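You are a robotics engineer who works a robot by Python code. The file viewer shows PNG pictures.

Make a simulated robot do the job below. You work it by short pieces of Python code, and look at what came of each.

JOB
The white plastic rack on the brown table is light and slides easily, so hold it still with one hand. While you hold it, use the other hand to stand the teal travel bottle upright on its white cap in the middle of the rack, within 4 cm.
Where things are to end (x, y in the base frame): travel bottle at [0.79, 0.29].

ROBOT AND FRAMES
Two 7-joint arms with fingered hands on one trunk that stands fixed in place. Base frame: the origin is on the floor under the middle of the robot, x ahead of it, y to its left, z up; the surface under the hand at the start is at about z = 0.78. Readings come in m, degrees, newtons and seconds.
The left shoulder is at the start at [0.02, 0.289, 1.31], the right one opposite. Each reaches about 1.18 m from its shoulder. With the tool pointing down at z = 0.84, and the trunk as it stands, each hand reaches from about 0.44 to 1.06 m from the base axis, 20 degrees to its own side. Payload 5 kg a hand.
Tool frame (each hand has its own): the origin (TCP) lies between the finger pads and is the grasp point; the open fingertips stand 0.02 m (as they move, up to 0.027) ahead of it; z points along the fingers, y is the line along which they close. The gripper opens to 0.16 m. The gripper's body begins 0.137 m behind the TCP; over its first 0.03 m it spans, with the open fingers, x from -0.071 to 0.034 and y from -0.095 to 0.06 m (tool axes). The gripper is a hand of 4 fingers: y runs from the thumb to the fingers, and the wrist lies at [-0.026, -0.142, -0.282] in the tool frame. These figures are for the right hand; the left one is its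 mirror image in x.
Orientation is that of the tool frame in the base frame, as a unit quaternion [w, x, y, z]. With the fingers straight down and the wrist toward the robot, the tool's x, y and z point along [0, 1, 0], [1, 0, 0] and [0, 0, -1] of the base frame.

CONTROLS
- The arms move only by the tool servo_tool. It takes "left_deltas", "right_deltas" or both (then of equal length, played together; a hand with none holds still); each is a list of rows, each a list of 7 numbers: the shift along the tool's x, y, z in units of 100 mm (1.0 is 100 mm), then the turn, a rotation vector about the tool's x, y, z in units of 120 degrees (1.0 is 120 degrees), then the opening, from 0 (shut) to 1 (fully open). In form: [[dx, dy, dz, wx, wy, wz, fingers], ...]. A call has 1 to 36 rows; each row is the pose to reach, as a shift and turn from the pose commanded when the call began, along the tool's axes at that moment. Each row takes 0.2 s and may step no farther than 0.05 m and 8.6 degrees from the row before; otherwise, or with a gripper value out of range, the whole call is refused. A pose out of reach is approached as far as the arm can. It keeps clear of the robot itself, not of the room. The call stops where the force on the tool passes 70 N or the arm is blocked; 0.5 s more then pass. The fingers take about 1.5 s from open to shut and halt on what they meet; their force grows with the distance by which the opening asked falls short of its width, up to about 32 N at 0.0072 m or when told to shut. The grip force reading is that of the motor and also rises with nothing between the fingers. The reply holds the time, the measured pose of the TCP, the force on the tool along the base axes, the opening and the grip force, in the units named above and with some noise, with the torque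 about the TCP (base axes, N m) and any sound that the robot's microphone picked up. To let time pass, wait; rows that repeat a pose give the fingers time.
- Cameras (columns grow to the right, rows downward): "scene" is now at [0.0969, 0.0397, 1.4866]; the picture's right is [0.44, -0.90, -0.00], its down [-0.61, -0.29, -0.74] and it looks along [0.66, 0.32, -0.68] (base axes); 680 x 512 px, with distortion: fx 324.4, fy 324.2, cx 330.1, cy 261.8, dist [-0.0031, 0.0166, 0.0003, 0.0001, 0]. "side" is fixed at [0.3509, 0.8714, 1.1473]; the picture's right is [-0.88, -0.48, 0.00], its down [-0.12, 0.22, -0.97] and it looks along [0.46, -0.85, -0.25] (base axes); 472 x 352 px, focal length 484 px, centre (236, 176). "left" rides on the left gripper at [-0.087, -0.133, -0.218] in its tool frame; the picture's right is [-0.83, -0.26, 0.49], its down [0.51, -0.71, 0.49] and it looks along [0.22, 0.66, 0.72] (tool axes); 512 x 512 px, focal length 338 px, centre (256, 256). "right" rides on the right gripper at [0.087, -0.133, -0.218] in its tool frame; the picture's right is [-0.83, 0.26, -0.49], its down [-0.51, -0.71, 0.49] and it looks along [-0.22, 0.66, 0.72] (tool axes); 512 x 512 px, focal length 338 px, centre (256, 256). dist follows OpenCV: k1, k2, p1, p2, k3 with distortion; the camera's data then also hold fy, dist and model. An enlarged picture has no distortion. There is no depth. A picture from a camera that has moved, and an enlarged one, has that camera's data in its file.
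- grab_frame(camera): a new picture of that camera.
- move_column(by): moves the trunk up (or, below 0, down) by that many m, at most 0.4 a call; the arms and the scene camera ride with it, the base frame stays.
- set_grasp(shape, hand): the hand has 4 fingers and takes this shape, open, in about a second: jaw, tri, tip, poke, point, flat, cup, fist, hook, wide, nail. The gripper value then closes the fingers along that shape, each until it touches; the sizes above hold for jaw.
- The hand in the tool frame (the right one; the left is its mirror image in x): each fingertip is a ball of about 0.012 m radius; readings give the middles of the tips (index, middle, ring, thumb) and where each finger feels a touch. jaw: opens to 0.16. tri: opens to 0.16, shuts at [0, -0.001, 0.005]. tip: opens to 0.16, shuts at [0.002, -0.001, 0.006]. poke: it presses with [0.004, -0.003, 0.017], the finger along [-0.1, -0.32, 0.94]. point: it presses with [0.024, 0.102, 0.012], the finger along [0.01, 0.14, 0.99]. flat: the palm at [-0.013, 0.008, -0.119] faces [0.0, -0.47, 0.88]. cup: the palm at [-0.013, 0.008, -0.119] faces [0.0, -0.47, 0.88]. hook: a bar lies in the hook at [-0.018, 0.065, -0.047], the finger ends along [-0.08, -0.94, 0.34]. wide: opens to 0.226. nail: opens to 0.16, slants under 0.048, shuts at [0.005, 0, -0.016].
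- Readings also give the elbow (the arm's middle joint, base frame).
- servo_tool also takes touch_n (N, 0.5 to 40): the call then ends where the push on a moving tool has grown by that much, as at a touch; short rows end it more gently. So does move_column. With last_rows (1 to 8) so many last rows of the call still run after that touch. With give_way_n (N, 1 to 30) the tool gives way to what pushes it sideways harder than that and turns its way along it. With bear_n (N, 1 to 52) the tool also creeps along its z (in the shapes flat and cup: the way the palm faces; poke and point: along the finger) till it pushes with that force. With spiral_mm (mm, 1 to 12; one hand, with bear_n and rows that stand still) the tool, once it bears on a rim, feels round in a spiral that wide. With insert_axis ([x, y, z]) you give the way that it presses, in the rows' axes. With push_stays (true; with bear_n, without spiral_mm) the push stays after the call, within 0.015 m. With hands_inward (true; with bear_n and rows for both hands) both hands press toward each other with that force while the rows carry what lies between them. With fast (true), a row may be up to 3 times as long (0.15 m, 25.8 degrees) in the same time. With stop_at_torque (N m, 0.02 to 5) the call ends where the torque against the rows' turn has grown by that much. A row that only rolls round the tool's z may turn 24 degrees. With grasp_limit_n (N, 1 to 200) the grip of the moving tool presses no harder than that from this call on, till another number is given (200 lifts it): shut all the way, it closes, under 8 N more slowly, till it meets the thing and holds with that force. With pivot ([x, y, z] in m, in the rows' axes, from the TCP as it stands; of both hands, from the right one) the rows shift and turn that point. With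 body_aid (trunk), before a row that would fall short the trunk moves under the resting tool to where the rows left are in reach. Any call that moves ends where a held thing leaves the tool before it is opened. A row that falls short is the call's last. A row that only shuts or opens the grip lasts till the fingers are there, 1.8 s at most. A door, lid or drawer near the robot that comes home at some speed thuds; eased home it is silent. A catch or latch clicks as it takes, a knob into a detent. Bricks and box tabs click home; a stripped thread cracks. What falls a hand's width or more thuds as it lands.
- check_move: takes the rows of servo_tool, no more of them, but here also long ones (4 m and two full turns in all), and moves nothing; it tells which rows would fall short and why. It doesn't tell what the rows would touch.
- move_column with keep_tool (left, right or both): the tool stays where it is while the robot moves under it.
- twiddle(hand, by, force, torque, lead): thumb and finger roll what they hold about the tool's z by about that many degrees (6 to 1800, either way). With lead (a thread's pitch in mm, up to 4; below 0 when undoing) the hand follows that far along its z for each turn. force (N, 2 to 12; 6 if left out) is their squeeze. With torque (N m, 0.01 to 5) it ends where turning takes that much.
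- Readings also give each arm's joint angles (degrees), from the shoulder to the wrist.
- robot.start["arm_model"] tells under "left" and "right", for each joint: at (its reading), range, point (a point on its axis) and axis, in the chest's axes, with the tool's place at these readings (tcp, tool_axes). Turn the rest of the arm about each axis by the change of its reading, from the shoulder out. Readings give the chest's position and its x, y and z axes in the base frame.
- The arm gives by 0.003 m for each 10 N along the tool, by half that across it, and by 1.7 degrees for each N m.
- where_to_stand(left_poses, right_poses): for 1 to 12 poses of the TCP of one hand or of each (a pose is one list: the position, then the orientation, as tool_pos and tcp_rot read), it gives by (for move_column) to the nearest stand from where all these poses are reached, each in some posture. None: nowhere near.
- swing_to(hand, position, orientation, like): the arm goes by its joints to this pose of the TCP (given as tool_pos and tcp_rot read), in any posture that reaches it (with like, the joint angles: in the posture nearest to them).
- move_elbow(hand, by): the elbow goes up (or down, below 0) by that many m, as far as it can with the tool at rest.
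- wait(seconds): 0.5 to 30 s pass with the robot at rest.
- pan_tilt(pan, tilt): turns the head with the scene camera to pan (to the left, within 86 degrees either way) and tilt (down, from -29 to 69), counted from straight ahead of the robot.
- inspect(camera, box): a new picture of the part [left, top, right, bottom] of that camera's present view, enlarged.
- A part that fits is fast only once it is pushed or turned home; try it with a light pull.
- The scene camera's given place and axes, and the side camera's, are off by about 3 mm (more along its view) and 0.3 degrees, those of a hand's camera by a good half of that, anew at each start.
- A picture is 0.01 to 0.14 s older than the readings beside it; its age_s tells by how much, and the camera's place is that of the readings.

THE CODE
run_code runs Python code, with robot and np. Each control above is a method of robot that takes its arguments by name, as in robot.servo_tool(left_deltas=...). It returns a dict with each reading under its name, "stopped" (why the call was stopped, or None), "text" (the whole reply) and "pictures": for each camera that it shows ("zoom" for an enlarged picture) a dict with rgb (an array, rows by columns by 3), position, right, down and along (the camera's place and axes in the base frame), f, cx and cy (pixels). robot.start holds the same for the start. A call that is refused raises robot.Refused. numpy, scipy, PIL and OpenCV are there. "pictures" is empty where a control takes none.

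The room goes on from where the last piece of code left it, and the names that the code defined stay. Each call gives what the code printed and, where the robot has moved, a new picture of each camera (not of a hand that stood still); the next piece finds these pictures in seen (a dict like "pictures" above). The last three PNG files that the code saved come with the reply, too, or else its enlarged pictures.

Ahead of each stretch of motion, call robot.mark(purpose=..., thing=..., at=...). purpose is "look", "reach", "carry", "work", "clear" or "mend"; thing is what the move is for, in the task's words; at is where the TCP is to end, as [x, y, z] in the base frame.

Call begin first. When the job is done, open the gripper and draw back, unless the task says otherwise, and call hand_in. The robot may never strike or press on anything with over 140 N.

Request:
begin()

```text
The code runs in /workdir/runs/start0.
time: 0.0
left_tool_pos: [0.6343, 0.4952, 1.0965]
left_tcp_rot: [0.0, 0.706, 0.708, -0.001]
left_ft_force: [0.5, -0.3, 0.5]
left_ft_torque: [0.02, 0.01, -0.01]
left_opening: 0.1599
left_gripper_force: 0.0
left_shape: jaw
left_fingertips: [[-0.0098, 0.0912, 0.0058], [0.0188, 0.0923, 0.0052], [0.0483, 0.092, 0.0003], [-0.0002, -0.0936, 0.0033]]
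left_joint angles: [162.2, 33.6, -10.1, 115.0, -68.6, -10.4, 34.6]
left_elbow: [0.1677, 0.54, 1.6518]
right_tool_pos: [0.8196, -0.1193, 1.0181]
right_tcp_rot: [0.0, 0.707, 0.707, -0.001]
right_ft_force: [-0.5, -0.4, -0.9]
right_ft_torque: [-0.01, -0.04, 0.0]
right_opening: 0.1597
right_gripper_force: 0.1
right_shape: jaw
right_fingertips: [[0.0115, 0.0909, 0.0046], [-0.0187, 0.0918, 0.0063], [-0.0479, 0.0934, -0.0002], [-0.0002, -0.0926, 0.0031]]
right_joint angles: [124.1, 12.8, 34.9, 88.9, 85.9, 34.2, -100.0]
right_elbow: [0.3996, -0.3736, 1.5351]
trunk travel left (down, up): [-0.312, 0.378]
chest position: [0.011, 0.0029, 1.3103]
chest axes: [[1.0, 0.0, -0.0077], [0.0, 1.0, -0.0022], [0.0077, 0.0022, 1.0]]
head pan, tilt: [25.9, 42.1]
at 0 s; pictures: scene, right, left, side
```

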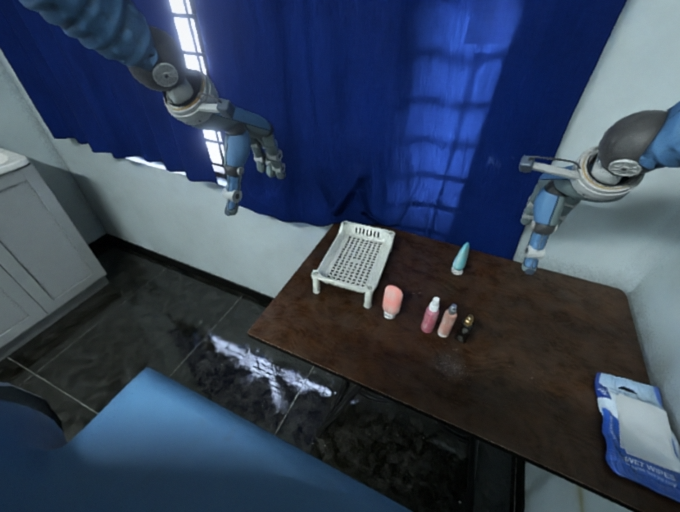

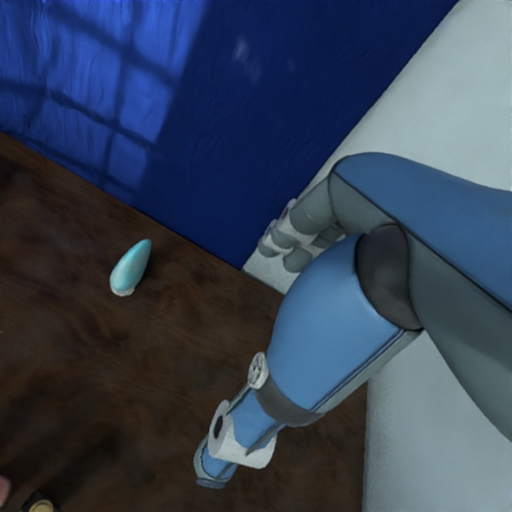

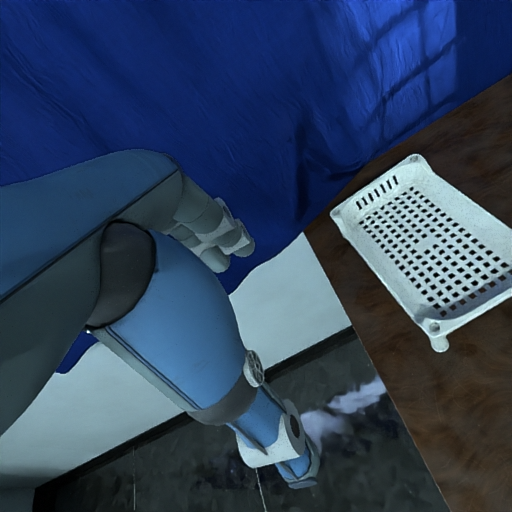

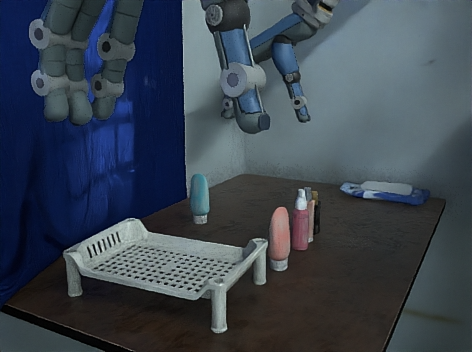

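```python
import numpy as np, pickle
from PIL import Image
S=robot.start
print(S.keys())
for k,v in S['pictures'].items():
    print(k,{a:(b if a!='rgb' else b.shape) for a,b in v.items()})
print(S['arm_model'])
Z={}
def zoom(name,cam,box):
    r=robot.inspect(camera=cam,box=box)
    p=r['pictures']['zoom']; Z[name]=p
    Image.fromarray(p['rgb']).save(name+'.png')
    print(name,{a:(b if a!='rgb' else b.shape) for a,b in p.items()})
zoom('sc_rack','scene',[295,205,415,325])
zoom('sc_bot','scene',[420,220,500,300])
zoom('sd_rack','side',[50,165,290,345])
```

```text
dict_keys(['stopped', 'text', 'time', 'left_tool_pos', 'left_tcp_rot', 'left_ft_force', 'left_ft_torque', 'left_opening', 'left_gripper_force', 'left_shape', 'left_fingertips', 'left_joint angles', 'left_elbow', 'right_tool_pos', 'right_tcp_rot', 'right_ft_force', 'right_ft_torque', 'right_opening', 'right_gripper_force', 'right_shape', 'right_fingertips', 'right_joint angles', 'right_elbow', 'trunk travel left (down, up)', 'chest position', 'chest axes', 'head pan, tilt', 'pictures', 'arm_model'])
scene {'position': array([0.0969, 0.0397, 1.4866]), 'right': array([ 0.4366, -0.8996, -0.0014]), 'down': array([-0.6086, -0.2942, -0.737 ]), 'along': array([ 0.6626,  0.3226, -0.6759]), 'f': 324.4, 'cx': 330.1, 'cy': 261.8, 'fy': 324.2, 'dist': array([-0.0031,  0.0166,  0.0003,  0.0001,  0.    ]), 'model': 'radial', 'age_s': 0.032, 'rgb': (512, 680, 3)}
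right {'position': array([ 0.6869, -0.0317,  1.2368]), 'right': array([ 0.261 , -0.8336,  0.4869]), 'down': array([-0.7094, -0.5077, -0.4889]), 'along': array([ 0.6547, -0.2178, -0.7238]), 'f': 337.7, 'cx': 256.0, 'cy': 256.0, 'age_s': 0.033, 'rgb': (512, 512, 3)}
left {'position': array([0.5022, 0.4082, 1.3164]), 'right': array([-0.2591, -0.8351, -0.4853]), 'down': array([-0.711 ,  0.505 , -0.4893]), 'along': array([ 0.6537,  0.2182, -0.7246]), 'f': 337.7, 'cx': 256.0, 'cy': 256.0, 'age_s': 0.05, 'rgb': (512, 512, 3)}
side {'position': array([0.3509, 0.8714, 1.1473]), 'right': array([-0.8774, -0.4798,  0.    ]), 'down': array([-0.1185,  0.2167, -0.969 ]), 'along': array([ 0.4649, -0.8502, -0.247 ]), 'f': 483.6, 'cx': 236.0, 'cy': 176.0, 'age_s': 0.056, 'rgb': (352, 472, 3)}
{'left': {'at': [162.19, 33.55, -10.05, 114.99, -68.59, -10.41, 34.62], 'range': [[-66.0, 170.0], [-23.0, 147.0], [-147.0, 147.0], [2.0, 144.0], [-164.0, 164.0], [-115.0, 115.0], [-172.0, 172.0]], 'point': [[0.0099, 0.2054, 0.0015], [0.0099, 0.2862, 0.0016], [0.0432, 0.3601, 0.1085], [0.1526, 0.5377, 0.3445], [0.269, 0.5439, 0.2733], [0.4713, 0.5158, 0.0807], [0.505, 0.5159, 0.0373]], 'axis': [[0.0, -1.0, -0.0022], [-0.9544, -0.0007, 0.2984], [-0.2487, -0.551, -0.7966], [-0.329, 0.8216, -0.4655], [-0.7206, 0.1001, 0.686], [-0.448, -0.8224, -0.3506], [-0.6131, -0.0027, 0.79]], 'slides': [False, False, False, False, False, False, False], 'tcp': [0.6177, 0.4903, -0.1993], 'tool_axes': [[-0.0009, 1.0, 0.0027], [0.9999, 0.0009, 0.0143], [0.0143, 0.0028, -0.9999]]}, 'right': {'at': [124.08, 12.79, 34.95, 88.92, 85.93, 34.18, -100.01], 'range': [[-66.0, 170.0], [-23.0, 147.0], [-147.0, 147.0], [2.0, 144.0], [-164.0, 164.0], [-115.0, 115.0], [-172.0, 172.0]], 'point': [[0.0099, -0.2111, 0.0006], [0.0099, -0.2919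, 0.0004], [0.1177, -0.3218, 0.0745], [0.3889, -0.3721, 0.2264], [0.4935, -0.3068, 0.1678], [0.6574, -0.1508, 0.0017], [0.6911, -0.1506, -0.0418]], 'axis': [[0.0, -1.0, -0.0022], [0.5667, 0.0018, -0.8239], [0.8035, -0.2226, 0.5522], [-0.1751, 0.7981, 0.5766], [0.584, 0.5556, -0.5918], [-0.7782, 0.1759, -0.6029], [0.6129, 0.0032, -0.7902]], 'slides': [False, False, False, False, False, False, False], 'tcp': [0.8038, -0.1233, -0.2782], 'tool_axes': [[-0.0002, 1.0, 0.0038], [0.9999, 0.0002, 0.0139], [0.0139, 0.0038, -0.9999]]}}
sc_rack {'position': array([0.0969, 0.0397, 1.4866]), 'right': array([ 0.4366, -0.8996, -0.0014]), 'down': array([-0.6086, -0.2942, -0.737 ]), 'along': array([ 0.6626,  0.3226, -0.6759]), 'f': 1386.4, 'cx': 233.5, 'cy': 242.9, 'age_s': 0.032, 'rgb': (513, 680, 3)}
sc_bot {'position': array([0.0969, 0.0397, 1.4866]), 'right': array([ 0.4366, -0.8996, -0.0014]), 'down': array([-0.6086, -0.2942, -0.737 ]), 'along': array([ 0.6626,  0.3226, -0.6759]), 'f': 2078.2, 'cx': -491.8, 'cy': 268.1, 'age_s': 0.032, 'rgb': (513, 680, 3)}
sd_rack {'position': array([0.3509, 0.8714, 1.1473]), 'right': array([-0.8774, -0.4798,  0.    ]), 'down': array([-0.1185,  0.2167, -0.969 ]), 'along': array([ 0.4649, -0.8502, -0.247 ]), 'f': 945.6, 'cx': 365.1, 'cy': 21.5, 'age_s': 0.056, 'rgb': (352, 472, 3)}
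at 0 s; pictures: sc_rack.png, sc_bot.png, sd_rack.png
```

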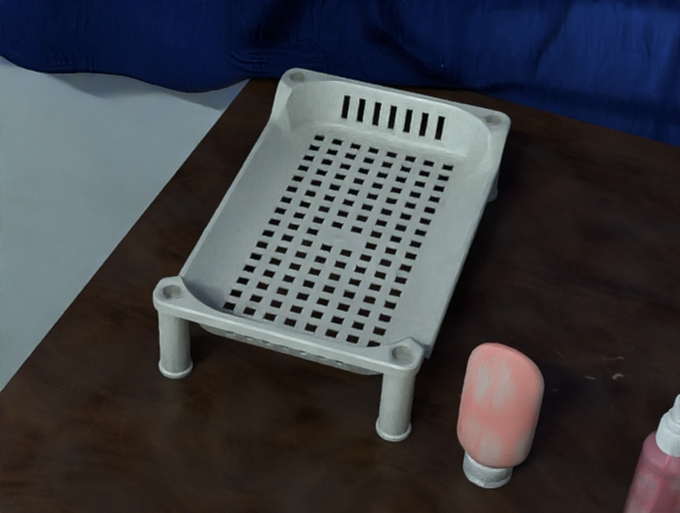

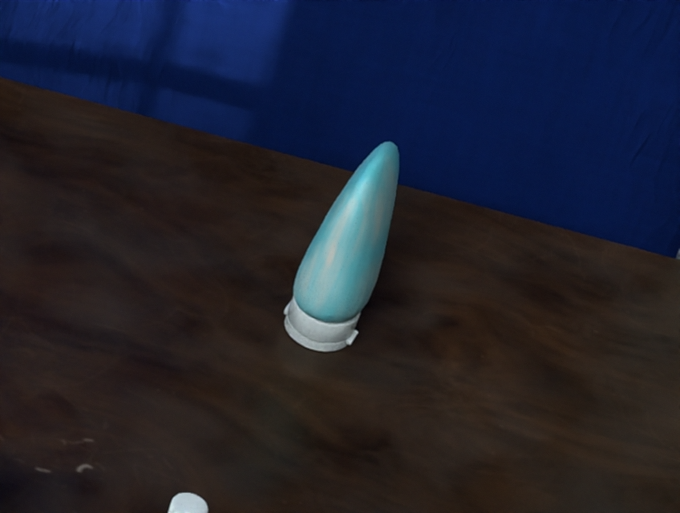

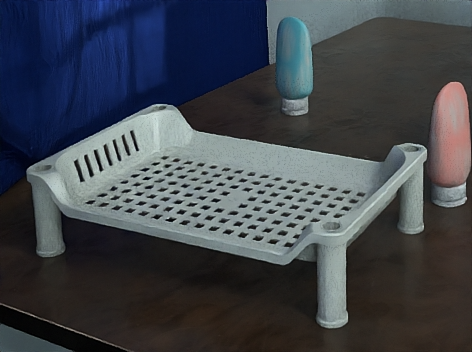

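```python
zoom('sd_bot','side',[160,165,240,230])
zoom('r_bot','right',[85,222,175,312])
zoom('l_rack','left',[312,140,512,360])
```

```text
sd_bot {'position': array([0.3509, 0.8714, 1.1473]), 'right': array([-0.8774, -0.4798,  0.    ]), 'down': array([-0.1185,  0.2167, -0.969 ]), 'along': array([ 0.4649, -0.8502, -0.247 ]), 'f': 2618.6, 'cx': 431.0, 'cy': 59.6, 'age_s': 0.056, 'rgb': (352, 472, 3)}
r_bot {'position': array([ 0.6869, -0.0317,  1.2368]), 'right': array([ 0.261 , -0.8336,  0.4869]), 'down': array([-0.7094, -0.5077, -0.4889]), 'along': array([ 0.6547, -0.2178, -0.7238]), 'f': 1921.3, 'cx': 972.8, 'cy': 193.4, 'age_s': 0.033, 'rgb': (512, 512, 3)}
l_rack {'position': array([0.5022, 0.4082, 1.3164]), 'right': array([-0.2591, -0.8351, -0.4853]), 'down': array([-0.711 ,  0.505 , -0.4893]), 'along': array([ 0.6537,  0.2182, -0.7246]), 'f': 786.0, 'cx': -83.8, 'cy': 270.0, 'age_s': 0.05, 'rgb': (512, 512, 3)}
at 0 s; pictures: sd_bot.png, r_bot.png, l_rack.png
```

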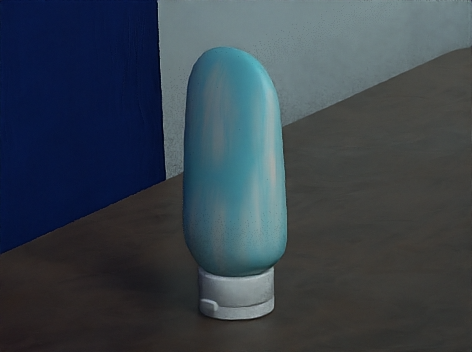

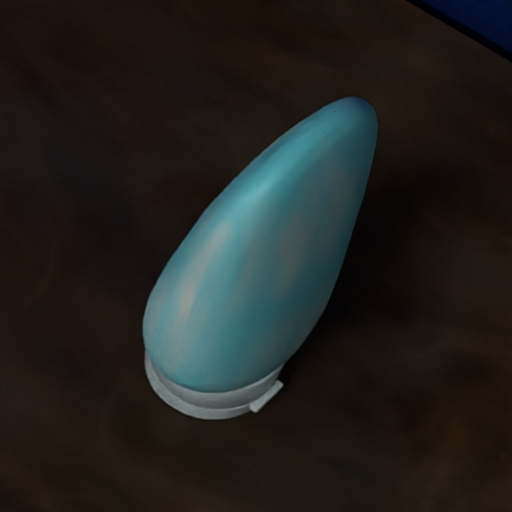

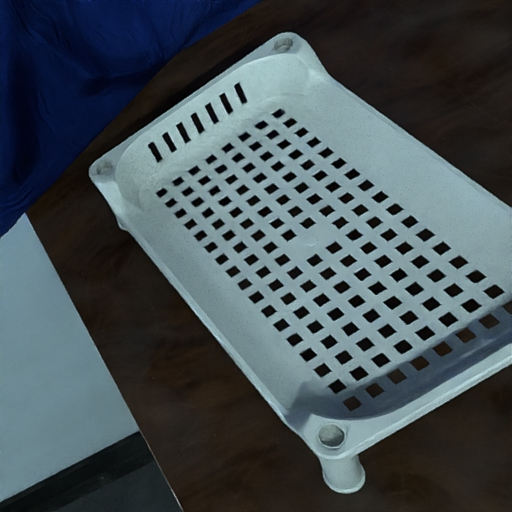

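```python
def ray(p,u,v):
    d=p['along']+p['right']*(u-p['cx'])/p['f']+p['down']*(v-p['cy'])/p.get('fy',p['f'])
    return np.array(p['position']),d/np.linalg.norm(d)
def tri(*obs):
    A=np.zeros((3,3));b=np.zeros(3);R=[]
    for n,u,v in obs:
        o,d=ray(Z[n],u,v);M=np.eye(3)-np.outer(d,d);A+=M;b+=M@o;R.append((o,M))
    x=np.linalg.solve(A,b)
    return x.round(4),[round(float(np.linalg.norm(M@(x-o))),4) for o,M in R]
def onz(n,u,v,z):
    o,d=ray(Z[n],u,v);return (o+d*(z-o[2])/d[2]).round(4)
def proj(p,X):
    d=np.array(X)-p['position'];z=d@p['along']
    return np.array([p['cx']+p['f']*(d@p['right'])/z,p['cy']+p.get('fy',p['f'])*(d@p['down'])/z])
print('near left hole',tri(('sc_rack',173,292),('sd_rack',332,226),('l_rack',331,435)))
print('far left hole',tri(('sc_rack',297,76),('sd_rack',45,168),('l_rack',105,168)))
print('far right hole',tri(('sc_rack',495,120),('sd_rack',160,107),('l_rack',284,44)))
print('near right hole',tri(('sc_rack',403,353),('sd_rack',411,148)))
print('near left foot',tri(('sc_rack',176,371),('sd_rack',332,320),('l_rack',345,479)))
print('near right foot',tri(('sc_rack',394,432),('sd_rack',411,229)))
print('centre',tri(('sc_rack',340,242),('sd_rack',226,198),('l_rack',309,240)))
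print('bottle top',tri(('sc_bot',388,145),('sd_bot',226,49),('r_bot',358,105)))
print('bottle base',tri(('sc_bot',320,329),('sd_bot',236,308),('r_bot',213,362)))
for n in ['sc_rack','sd_rack','l_rack']:
    Image.fromarray(Z[n]['rgb']).resize((Z[n]['rgb'].shape[1]*2,Z[n]['rgb'].shape[0]*2),Image.LANCZOS).save(n+'2.png')
```

```text
near left hole (array([0.6596, 0.3579, 0.85  ]), [0.0011, 0.0019, 0.0009])
far left hole (array([0.9107, 0.3803, 0.8514]), [0.0026, 0.0027, 0.0008])
far right hole (array([0.9252, 0.2255, 0.851 ]), [0.0018, 0.0017, 0.0003])
near right hole (array([0.6735, 0.2033, 0.8502]), [0.0013, 0.0013])
near left foot (array([0.6585, 0.3579, 0.776 ]), [0.0005, 0.0001, 0.0006])
near right foot (array([0.6725, 0.2028, 0.7758]), [0.0009, 0.0009])
centre (array([0.7958, 0.2932, 0.8117]), [0.0022, 0.0024, 0.0012])
bottle top (array([ 0.9283, -0.0013,  0.889 ]), [0.0031, 0.0048, 0.0032])
bottle base (array([0.9214, 0.0011, 0.7774]), [0.0026, 0.0023, 0.0006])
at 0 s; pictures: sc_rack2.png, sd_rack2.png, l_rack2.png
```

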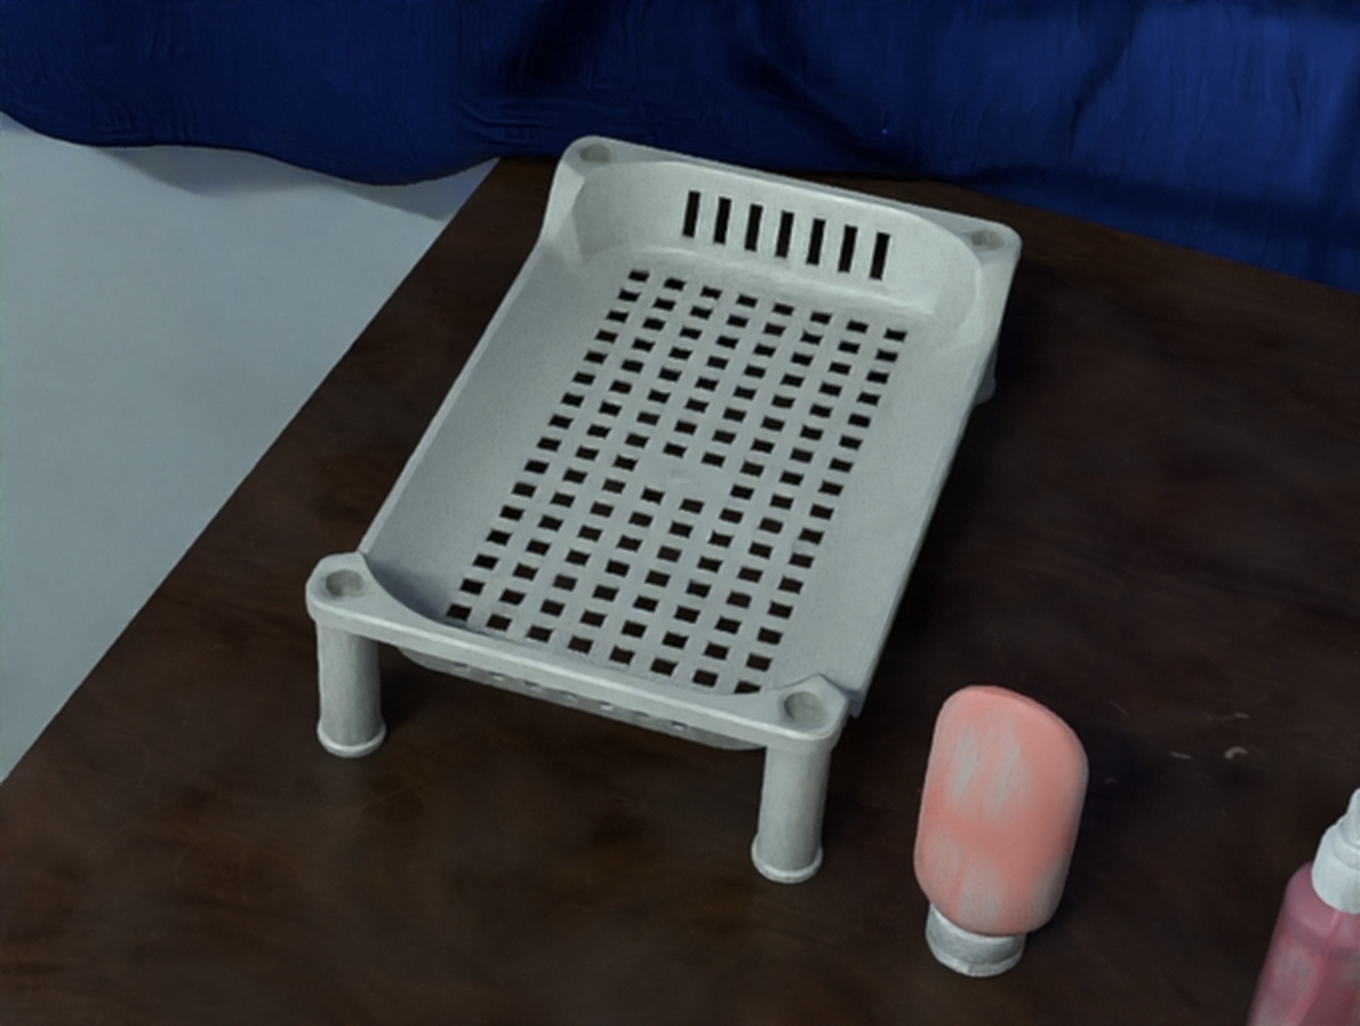

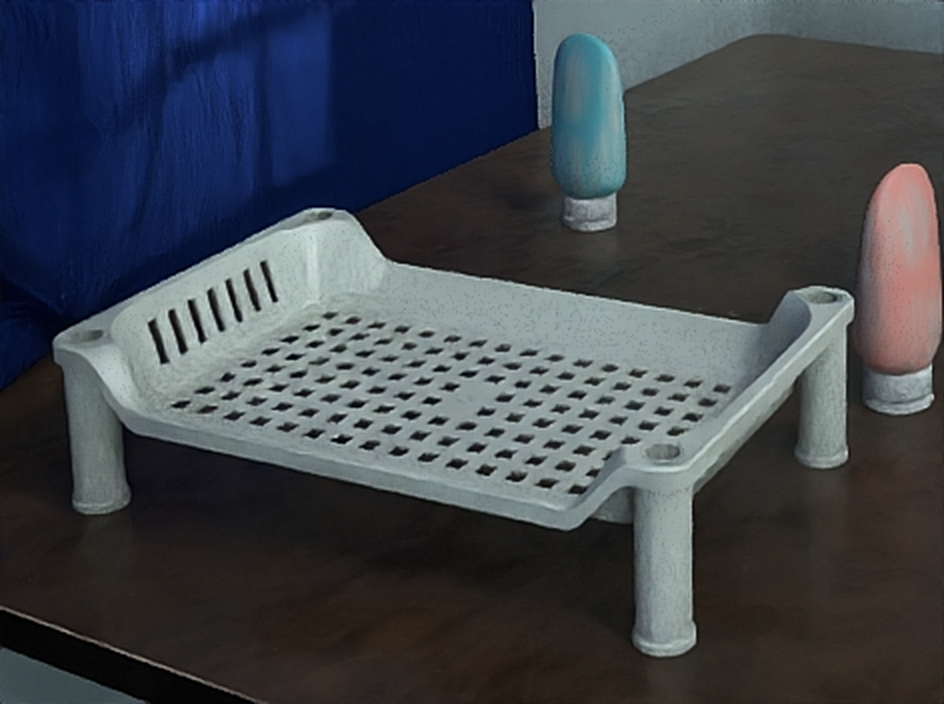

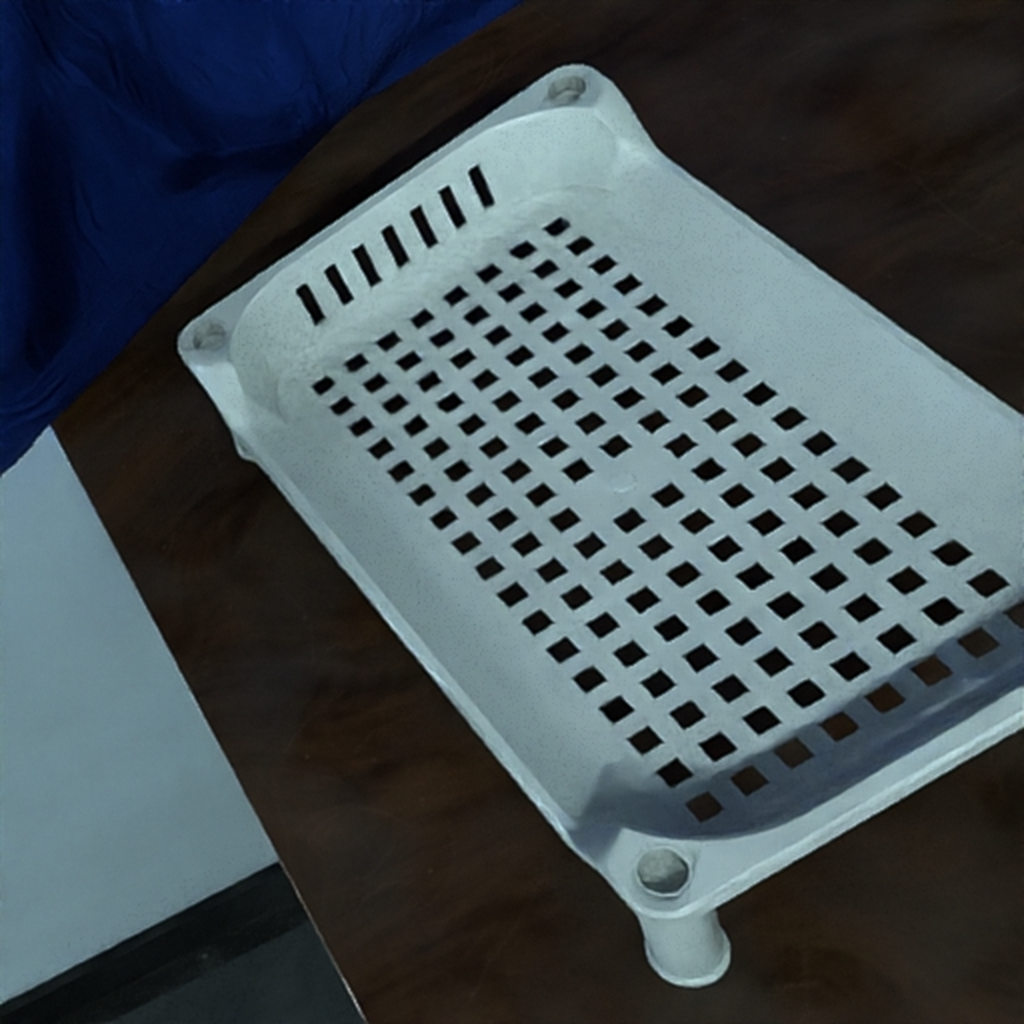

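```python
for k in S['pictures']: Z[k]=S['pictures'][k]
zt=0.776
print('far edge',onz('sc_bot',0,78,zt),onz('sc_bot',680,258,zt),onz('right',0,132,zt),onz('right',243,270,zt),onz('sd_bot',0,252,zt),onz('sd_bot',165,181,zt))
print('far-left corner',onz('sc_rack',249,79,zt),onz('l_rack',27,212,zt),onz('sc_rack',450,90,zt),onz('sc_rack',680,145,zt))
print('left edge',onz('sc_rack',0,390,zt),onz('l_rack',183,511,zt))
print('near-left corner',onz('scene',248,333,zt))
print('pink',onz('sc_rack',487,472,zt),tri(('sc_rack',505,349),('sd_rack',455,83)))
print('others',onz('scene',427,330,zt),onz('scene',443,334,zt),onz('scene',461,339,zt))
print('red top',tri(('scene',436,298),('side',301,190)))
# rack details
for nm,a in dict(
 hole_fl=(('sc_rack',319,138),('l_rack',161.5,192.5),('sd_rack',91,202.5)),
 hole_fr=(('sc_rack',448,167),('l_rack',278,113),('sd_rack',165,157.5)),
 ).items(): print(nm,tri(*a))
print('near flange outer (z .85)',onz('sc_rack',200,310,.85),onz('sc_rack',285,338,.85),onz('sc_rack',380,364,.85),onz('l_rack',400,420,.85),onz('l_rack',500,364,.85))
print('near flange inner (z .85)',onz('sc_rack',230,314,.85),onz('sc_rack',285,330,.85),onz('sc_rack',340,343,.85),onz('l_rack',400,412,.85),onz('l_rack',500,351,.85))
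zoom('sc_near','scene',[305,262,385,312])
zoom('sd_near','side',[185,228,275,338])
zoom('l_near','left',[412,270,512,360])
```

```text
far edge [1.0558 0.1992 0.776 ] [ 1.0594 -0.1537  0.776 ] [1.0488 0.2713 0.776 ] [ 1.0586 -0.1566  0.776 ] [ 1.0517 -0.01    0.776 ] [ 1.0486 -0.1352  0.776 ]
far-left corner [0.9893 0.4589 0.776 ] [0.9803 0.4533 0.776 ] [1.0501 0.296  0.776 ] [1.06   0.1008 0.776 ]
left edge [0.5913 0.4572 0.776 ] [0.683  0.4548 0.776 ]
near-left corner [0.452  0.4518 0.776 ]
pink [0.6685 0.1372 0.776 ] (array([0.6629, 0.1399, 0.8918]), [0.0026, 0.0026])
others [0.6653 0.0329 0.776 ] [ 0.671  -0.0076  0.776 ] [ 0.6756 -0.0524  0.776 ]
red top (array([0.6681, 0.0365, 0.8959]), [0.002, 0.002])
hole_fl (array([0.8922, 0.3525, 0.8137]), [0.0019, 0.0004, 0.0021])
hole_fr (array([0.9014, 0.2501, 0.8142]), [0.0019, 0.0005, 0.0023])
near flange outer (z .85) [0.6539 0.335  0.85  ] [0.6551 0.2754 0.85  ] [0.6605 0.2132 0.85  ] [0.6519 0.3249 0.85  ] [0.6556 0.2688 0.85  ]
near flange inner (z .85) [0.6591 0.316  0.85  ] [0.6615 0.2783 0.85  ] [0.6663 0.2425 0.85  ] [0.6557 0.3224 0.85  ] [0.6616 0.2644 0.85  ]
sc_near {'position': array([0.0969, 0.0397, 1.4866]), 'right': array([ 0.4366, -0.8996, -0.0014]), 'down': array([-0.6086, -0.2942, -0.737 ]), 'along': array([ 0.6626,  0.3226, -0.6759]), 'f': 2759.3, 'cx': 213.1, 'cy': 42.2, 'age_s': 0.032, 'rgb': (513, 680, 3)}
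sd_near {'position': array([0.3509, 0.8714, 1.1473]), 'right': array([-0.8774, -0.4798,  0.    ]), 'down': array([-0.1185,  0.2167, -0.969 ]), 'along': array([ 0.4649, -0.8502, -0.247 ]), 'f': 1547.4, 'cx': 255.2, 'cy': -166.4, 'age_s': 0.056, 'rgb': (352, 472, 3)}
l_near {'position': array([0.5022, 0.4082, 1.3164]), 'right': array([-0.2591, -0.8351, -0.4853]), 'down': array([-0.711 ,  0.505 , -0.4893]), 'along': array([ 0.6537,  0.2182, -0.7246]), 'f': 1729.2, 'cx': -798.7, 'cy': -46.1, 'age_s': 0.05, 'rgb': (512, 512, 3)}
at 0 s; pictures: sc_near.png, sd_near.png, l_near.png
```

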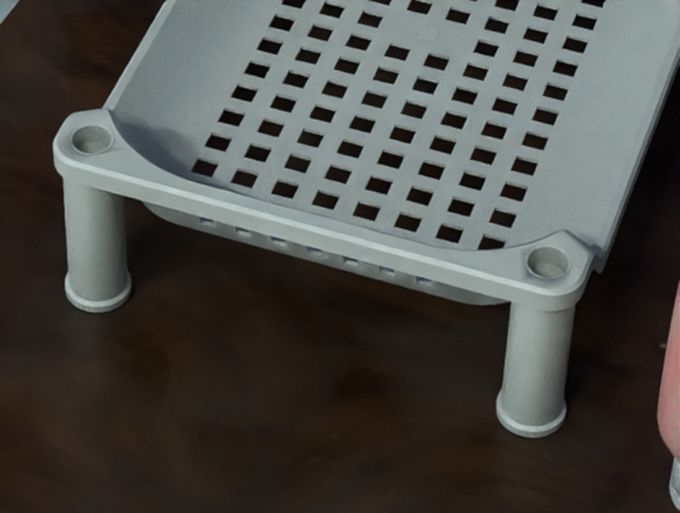

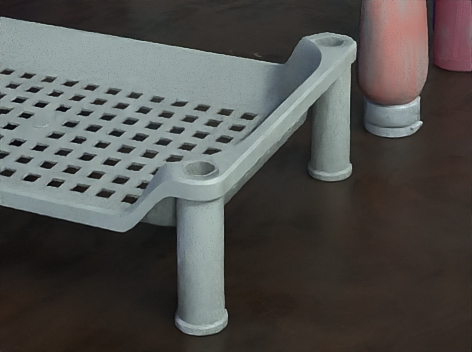

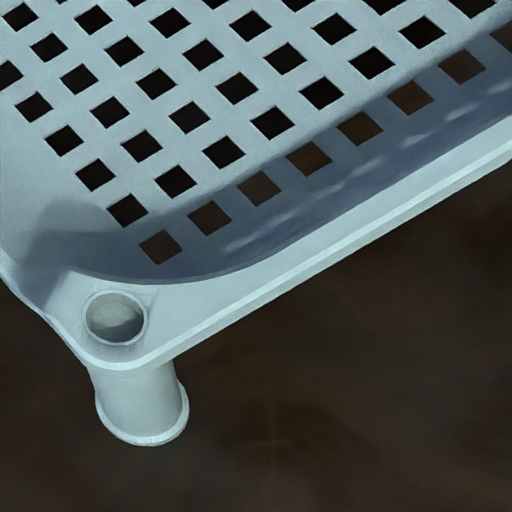

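```python
import cv2
from scipy.optimize import least_squares
def tealmask(n):
    im=cv2.GaussianBlur(Z[n]['rgb'],(5,5),0).astype(int)
    r,g,b=im[...,0],im[...,1],im[...,2]
    m=((g-r>12)&(g>0.75*b)&(g>35)).astype(np.uint8)
    if n=='sd_bot': m=((g-r>20)&(g>0.75*b)&(g>35)).astype(np.uint8)
    m=cv2.morphologyEx(m,cv2.MORPH_OPEN,np.ones((3,3),np.uint8))
    cs,_=cv2.findContours(m,cv2.RETR_EXTERNAL,cv2.CHAIN_APPROX_NONE)
    c=max(cs,key=cv2.contourArea)
    return cv2.convexHull(c)[:,0,:].astype(float)
names=['sc_bot','sd_bot','r_bot']
H={n:tealmask(n) for n in names}
ang=np.linspace(0,2*np.pi,48,endpoint=False);D=np.c_[np.cos(ang),np.sin(ang)]
hs=np.array([0.018,0.024,0.035,0.05,0.07,0.09,0.103,0.110,0.114])
a0=np.array([.015,.02,.023,.023,.023,.022,.02,.014,.005]);b0=np.array([.015,.018,.019,.018,.015,.011,.007,.004,.002])
t=np.linspace(0,2*np.pi,60,endpoint=False)
def pts(q):
    x,y,yaw,z0=q[:4];a=q[4:13];b=q[13:22];P=[]
    for h,ai,bi in zip(hs,a,b):
        u=ai*np.sign(np.cos(t))*abs(np.cos(t))**.85;v=bi*np.sign(np.sin(t))*abs(np.sin(t))**.85
        P.append(np.c_[x+u*np.cos(yaw)-v*np.sin(yaw),y+u*np.sin(yaw)+v*np.cos(yaw),np.full_like(u,z0+h)])
    return np.vstack(P)
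def projN(p,X):
    d=X-p['position'];z=d@p['along']
    return np.c_[p['cx']+p['f']*(d@p['right'])/z,p['cy']+p['f']*(d@p['down'])/z]
def res(q):
    P=pts(q);R=[]
    for i,n in enumerate(names):
        sc=np.linalg.norm(Z[n]['position']-[.92,0,.83])/Z[n]['f']
        uv=projN(Z[n],P)+q[22+2*i:24+2*i]/sc
        R.append(((uv@D.T).max(0)-(H[n]@D.T).max(0))*sc)
    R.append(q[22:28]*np.array([.3,.3,.3,.3,.8,.8]));R.append((q[4:22]-np.r_[a0,b0])*.2);R.append([(q[3]-.776)*.5])
    return np.concatenate(R)*1000
q0=np.r_[.923,0,0,.776,a0,b0,np.zeros(6)]
sol=least_squares(res,q0,x_scale=np.r_[.001,.001,.05,[.001]*25],loss='soft_l1');q=sol.x
print(q[:2],np.degrees(q[2]),q[3]);print(np.c_[hs,2*q[4:13],2*q[13:22]].round(4));print(q[22:].round(4),np.sqrt(np.mean(sol.fun**2)))
ims=[]
for i,n in enumerate(names):
    im=Z[n]['rgb'].copy();sc=np.linalg.norm(Z[n]['position']-[.92,0,.83])/Z[n]['f']
    uv=projN(Z[n],pts(q))+q[22+2*i:24+2*i]/sc
    cv2.polylines(im,[cv2.convexHull(uv.astype(np.int32))],True,(255,0,0),1)
    cv2.polylines(im,[H[n].astype(np.int32)],True,(255,255,0),1)
    ims.append(cv2.resize(im,(int(im.shape[1]*512/im.shape[0]),512)))
Image.fromarray(np.hstack(ims)).save('fit.png')
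```

```text
[9.19289241e-01 6.78904236e-04] -14.199343246879387 0.776769193062053
[[0.018  0.0321 0.0196]
 [0.024  0.0388 0.0304]
 [0.035  0.0437 0.0327]
 [0.05   0.0462 0.0318]
 [0.07   0.0453 0.0266]
 [0.09   0.0485 0.0195]
 [0.103  0.0424 0.0141]
 [0.11   0.033  0.0105]
 [0.114  0.     0.    ]]
[-0.0031 -0.0011  0.0004  0.0006 -0.0006 -0.    ] 0.6398552206438751
at 0 s; pictures: fit.png
```

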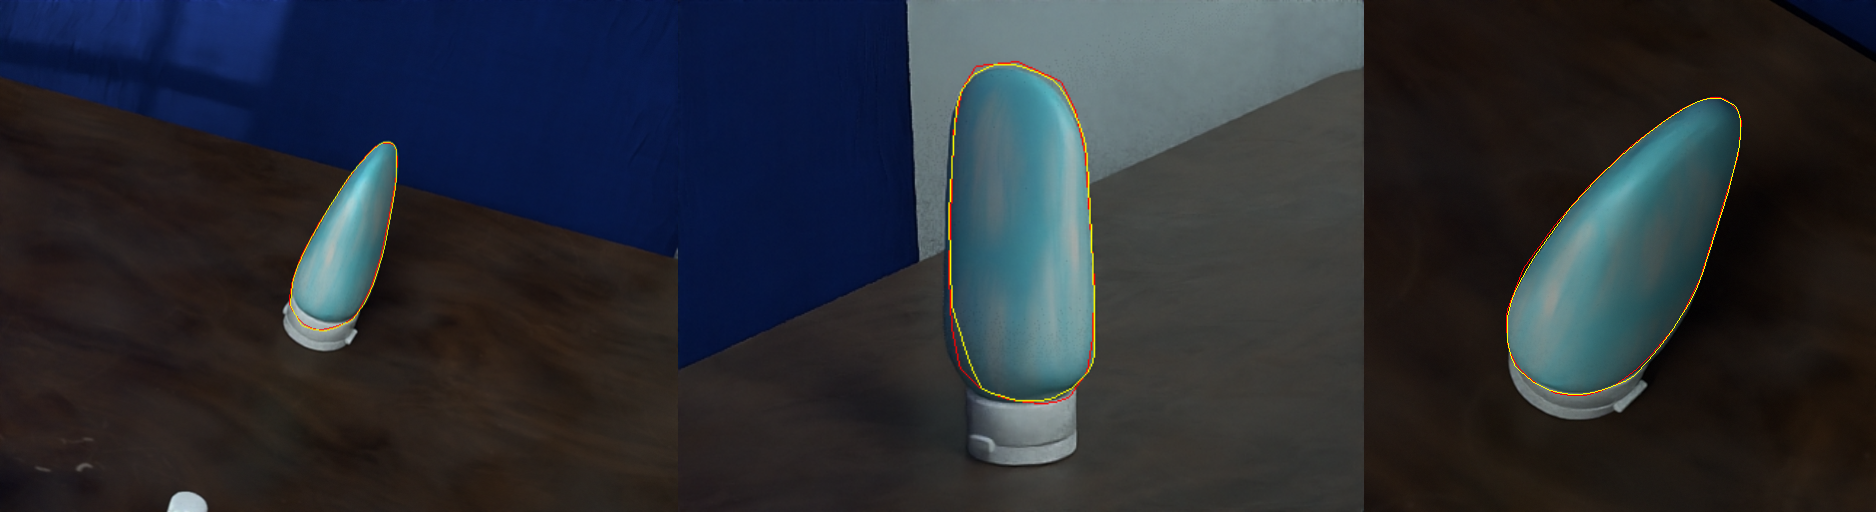

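```python
from scipy.spatial.transform import Rotation as Rot, Slerp
print('tabs',tri(('sc_bot',352,338),('r_bot',267,397)),tri(('sc_bot',287,310),('sd_bot',208,305)))
print(onz('sc_bot',352,338,.783)-onz('sc_bot',287,310,.783))
R0=np.array([[0,1,0],[1,0,0],[0,0,-1.]]).T
def Rz(a): return Rot.from_euler('z',a,degrees=True).as_matrix()
def Rx(a): return Rot.from_euler('x',a,degrees=True).as_matrix()
def Ry(a): return Rot.from_euler('y',a,degrees=True).as_matrix()
def q2R(q): return Rot.from_quat([q[1],q[2],q[3],q[0]]).as_matrix()
def R2q(R):
    x,y,z,w=Rot.from_matrix(R).as_quat();return [w,x,y,z]
def RR(psi,lean): return Rz(psi)@Rx(-lean)@R0      # right: closing axis heading psi, lean about it
def RL(psi,tilt): return Rz(psi)@Ry(-tilt)@R0      # left: fingers tipped forward
print(RR(78,25).round(2),RL(5,25).round(2))
cmd={h:(np.array(S[h+'_tool_pos']),q2R(S[h+'_tcp_rot'])) for h in('left','right')}
def rows_from(h,poses,base=None):
    p0,Rb=base or cmd[h]
    return [list(map(float,np.r_[Rb.T@(p-p0)/.1,Rot.from_matrix(Rb.T@R).as_rotvec(degrees=True)/120,g])) for p,R,g in poses]
bot=np.array([.920,.001,.838]);goal=np.array([.792,.292,.875])
for lean in(20,25,30):
  for psi2 in (78,90,100):
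    Ra=RR(78,lean);Rb=RR(psi2,lean)
    P=[(bot-.09*Ra[:,2],Ra,.5),(bot,Ra,.5),(bot+[-.02,.02,.1],Ra,.5),(goal+[0,0,.06],Rb,.5),(goal,Rb,.5)]
    r=robot.check_move(right_deltas=rows_from('right',P));print(lean,psi2,r['text'])
rim=np.array([.658,.28,.847]);Rl=RL(5.1,25)
print(robot.check_move(left_deltas=rows_from('left',[(rim-.06*Rl[:,2],Rl,.3),(rim,Rl,.3)])))
```

```text
tabs (array([ 0.916 , -0.0141,  0.7853]), [0.0013, 0.0013]) (array([0.923 , 0.0188, 0.7832]), [0.0014, 0.0014])
[-0.0063 -0.0319  0.    ]
[[-0.89  0.21  0.41]
 [ 0.19  0.98 -0.09]
 [-0.42  0.   -0.91]] [[-0.09  0.9   0.42]
 [ 1.    0.08  0.04]
 [ 0.    0.42 -0.91]]
20 78 right hand would fall short: row 1, 2, 3, 4, 5 (row 1: joint 7 at its end (1 is at the shoulder); short by 0.062 m and 29.0 degrees; another posture of the arm reaches the last pose; with body_aid the robot looks for a place from which the rows are in reach)
right fingertips at the last pose, as now bent (base frame): [[0.801, 0.383, 0.869], [0.829, 0.378, 0.878], [0.854, 0.373, 0.894], [0.772, 0.2, 0.874]]
20 90 right hand would fall short: row 1, 2, 3, 4, 5 (row 1: joint 7 at its end (1 is at the shoulder); short by 0.062 m and 29.0 degrees; another posture of the arm reaches the last pose; with body_aid the robot looks for a place from which the rows are in reach)
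right fingertips at the last pose, as now bent (base frame): [[0.782, 0.383, 0.869], [0.81, 0.384, 0.878], [0.835, 0.385, 0.894], [0.791, 0.199, 0.874]]
20 100 right hand would fall short: row 1, 2, 3, 4, 5 (row 1: joint 7 at its end (1 is at the shoulder); short by 0.062 m and 29.0 degrees; another posture of the arm reaches the last pose; with body_aid the robot looks for a place from which the rows are in reach)
right fingertips at the last pose, as now bent (base frame): [[0.766, 0.38, 0.869], [0.794, 0.386, 0.878], [0.819, 0.391, 0.894], [0.808, 0.2, 0.874]]
25 78 every row is in reach
right fingertips at the last pose, as now bent (base frame): [[0.802, 0.382, 0.868], [0.829, 0.378, 0.88], [0.852, 0.374, 0.898], [0.772, 0.2, 0.874]]
25 90 every row is in reach
right fingertips at the last pose, as now bent (base frame): [[0.783, 0.383, 0.868], [0.81, 0.384, 0.88], [0.834, 0.385, 0.898], [0.792, 0.199, 0.874]]
25 100 every row is in reach
right fingertips at the last pose, as now bent (base frame): [[0.767, 0.38, 0.868], [0.794, 0.386, 0.88], [0.817, 0.391, 0.898], [0.808, 0.2, 0.874]]
30 78 every row is in reach
right fingertips at the last pose, as now bent (base frame): [[0.802, 0.382, 0.867], [0.829, 0.378, 0.882], [0.85, 0.374, 0.901], [0.773, 0.2, 0.874]]
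30 90 every row is in reach
right fingertips at the last pose, as now bent (base frame): [[0.783, 0.383, 0.867], [0.81, 0.384, 0.882], [0.832, 0.385, 0.901], [0.792, 0.199, 0.874]]
30 100 every row is in reach
right fingertips at the last pose, as now bent (base frame): [[0.768, 0.38, 0.867], [0.794, 0.386, 0.882], [0.815, 0.39, 0.901], [0.808, 0.2, 0.874]]
{'stopped': None, 'text': 'every row is in reach\nleft fingertips at the last pose, as now bent (base frame): [[0.742, 0.275, 0.883], [0.741, 0.305, 0.883], [0.737, 0.334, 0.889], [0.574, 0.272, 0.807]]', 'every row is in reach': '', 'left fingertips at the last pose, as now bent (base frame)': [[0.742, 0.275, 0.883], [0.741, 0.305, 0.883], [0.737, 0.334, 0.889], [0.574, 0.272, 0.807]], 'pictures': {}}
at 0 s; pictures: scene, side
```

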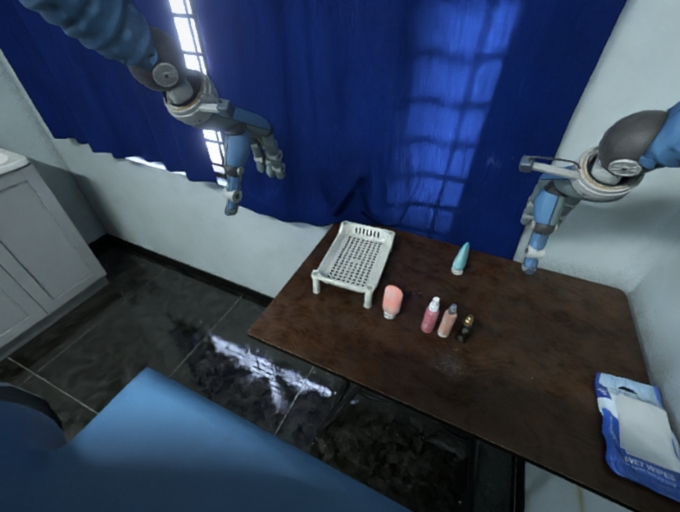

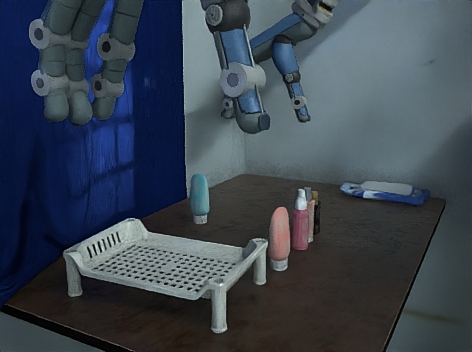

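```python
AM=S['arm_model'];Cp=np.array(S['chest position']);CA=np.array(S['chest axes']).T
def fk(h,qd,Cp=Cp,CA=CA):
    m=AM[h];R=np.eye(3);t=np.zeros(3);J=[]
    for i in range(7):
        ax=np.array(m['axis'][i]);ax/=np.linalg.norm(ax);pt=np.array(m['point'][i])
        J.append(Cp+CA@(R@pt+t))
        Ri=Rot.from_rotvec(ax*np.radians(qd[i]-m['at'][i])).as_matrix()
        t=R@(pt-Ri@pt)+t;R=R@Ri
    return Cp+CA@(R@np.array(m['tcp'])+t),CA@R@np.array(m['tool_axes']).T,np.array(J)
print(fk('right',AM['right']['at']))
def ik(h,p,R,q0,w=1e-4):
    q0=np.array(q0,float)
    def f(q):
        a,b,_=fk(h,q);return np.r_[(a-p)*10,Rot.from_matrix(R.T@b).as_rotvec(),w*(q-q0)]
    s=least_squares(f,q0);return s.x,np.linalg.norm(s.fun[:6])
def follow(h,keys,q0):
    q=np.array(q0,float);p0,Ra,_=fk(h,q);out=[]
    for p,R in keys:
        sl=Slerp([0,1],Rot.from_matrix([Ra,R]))
        for s in np.linspace(0,1,9)[1:]:
            q,e=ik(h,p0+(p-p0)*s,sl(s).as_matrix(),q)
        out.append((q.copy(),e));p0,Ra=p,R
    return out
for lean in(25,30,35,40):
    Ra=RR(78,lean);Rb=RR(90,lean)
    o=follow('right',[(bot-.09*Ra[:,2],Ra),(bot,Ra),(goal+[0,0,.06],Rb),(goal,Rb)],AM['right']['at'])
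    print(lean)
    for q,e in o: print('  ',q.round(0),round(e,4),fk('right',q)[2][[3,5]].round(2).tolist())
for tilt in (20,25,30):
    Rl=RL(5.1,tilt);o=follow('left',[(rim-.06*Rl[:,2],Rl),(rim,Rl)],AM['left']['at'])
    for q,e in o: print('L',tilt,q.round(0),round(e,4),fk('left',q)[2][[3,5]].round(2).tolist())
```

```text
(array([ 0.81265786, -0.12101204,  1.026182  ]), array([[-1.70740000e-04,  1.00000703e+00,  6.20077000e-03],
       [ 1.00000836e+00,  2.30580000e-04,  1.60022000e-03],
       [ 1.60154000e-03,  6.20033000e-03, -1.00001539e+00]]), array([[ 0.02090462, -0.20819868,  1.31128819],
       [ 0.02090308, -0.28899912,  1.31126595],
       [ 0.12927365, -0.3187361 ,  1.38460167],
       [ 0.40164328, -0.36870192,  1.53452409],
       [ 0.50579206, -0.30353084,  1.47497501],
       [ 0.66841309, -0.14789626,  1.30726978],
       [ 0.70177814, -0.14779196,  1.26350985]]))
25
   [  93.   14.   66.   63.  109.   27. -224.] 0.0001 [[0.46, -0.37, 1.32], [0.76, -0.11, 1.19]]
   [  81.    9.   73.   45.  114.   29. -242.] 0.0 [[0.46, -0.32, 1.23], [0.8, -0.12, 1.1]]
   [  91.  -11.   68.   48.  110.   31. -224.] 0.0 [[0.45, -0.17, 1.3], [0.7, 0.15, 1.2]]
   [  85.  -13.   68.   44.  109.   29. -227.] 0.0 [[0.45, -0.16, 1.26], [0.7, 0.15, 1.14]]
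30
   [ 110.   -1.   25.   69.   50.   -8. -134.] 0.0 [[0.45, -0.26, 1.43], [0.73, -0.1, 1.17]]
   [  98.   -5.   18.   52.   49.  -15. -130.] 0.0 [[0.47, -0.24, 1.34], [0.77, -0.11, 1.1]]
   [ 110.  -30.   16.   55.   52.  -16. -115.] 0.0 [[0.39, -0.06, 1.41], [0.67, 0.15, 1.19]]
   [ 103.  -29.   16.   51.   51.  -14. -118.] 0.0 [[0.4, -0.06, 1.36], [0.67, 0.15, 1.13]]
35
   [ 107.    5.   35.   75.   31.    4. -128.] 0.0 [[0.46, -0.31, 1.41], [0.7, -0.1, 1.16]]
   [  96.    2.   33.   57.   31.   -4. -129.] 0.0 [[0.47, -0.28, 1.33], [0.75, -0.11, 1.08]]
   [ 109.  -24.   28.   60.   40.   -5. -117.] 0.0 [[0.41, -0.09, 1.42], [0.65, 0.15, 1.18]]
   [ 102.  -24.   28.   56.   38.   -2. -120.] 0.0 [[0.42, -0.09, 1.36], [0.65, 0.15, 1.12]]
40
   [ 105.    8.   39.   80.   17.   12. -121.] 0.0 [[0.46, -0.33, 1.4], [0.68, -0.09, 1.14]]
   [  94.    5.   40.   62.   14.    4. -123.] 0.0 [[0.47, -0.31, 1.32], [0.73, -0.1, 1.07]]
   [ 108.  -21.   34.   64.   29.    5. -115.] 0.0 [[0.42, -0.11, 1.41], [0.63, 0.15, 1.17]]
   [ 100.  -20.   35.   60.   25.    7. -117.] 0.0 [[0.43, -0.12, 1.36], [0.63, 0.15, 1.11]]
L 20 [123. -18. -10. 130.   3.  61.  22.] 0.0 [[0.4, 0.15, 1.51], [0.41, 0.28, 1.12]]
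L 20 [115. -17. -11. 123.   4.  62.  21.] 0.0 [[0.42, 0.16, 1.46], [0.43, 0.29, 1.06]]
L 25 [120. -16.  -8. 131.   6.  71.  18.] 0.0 [[0.41, 0.17, 1.49], [0.38, 0.28, 1.1]]
L 25 [112. -15.  -9. 123.   7.  70.  17.] 0.0 [[0.44, 0.18, 1.44], [0.41, 0.28, 1.04]]
L 30 [116. -13.  -6. 132.   9.  80.  14.] 0.0 [[0.43, 0.19, 1.47], [0.36, 0.28, 1.07]]
L 30 [109. -12.  -7. 123.   9.  79.  14.] 0.0 [[0.45, 0.2, 1.42], [0.39, 0.28, 1.02]]
at 0 s; pictures: none, as the robot has not moved
```

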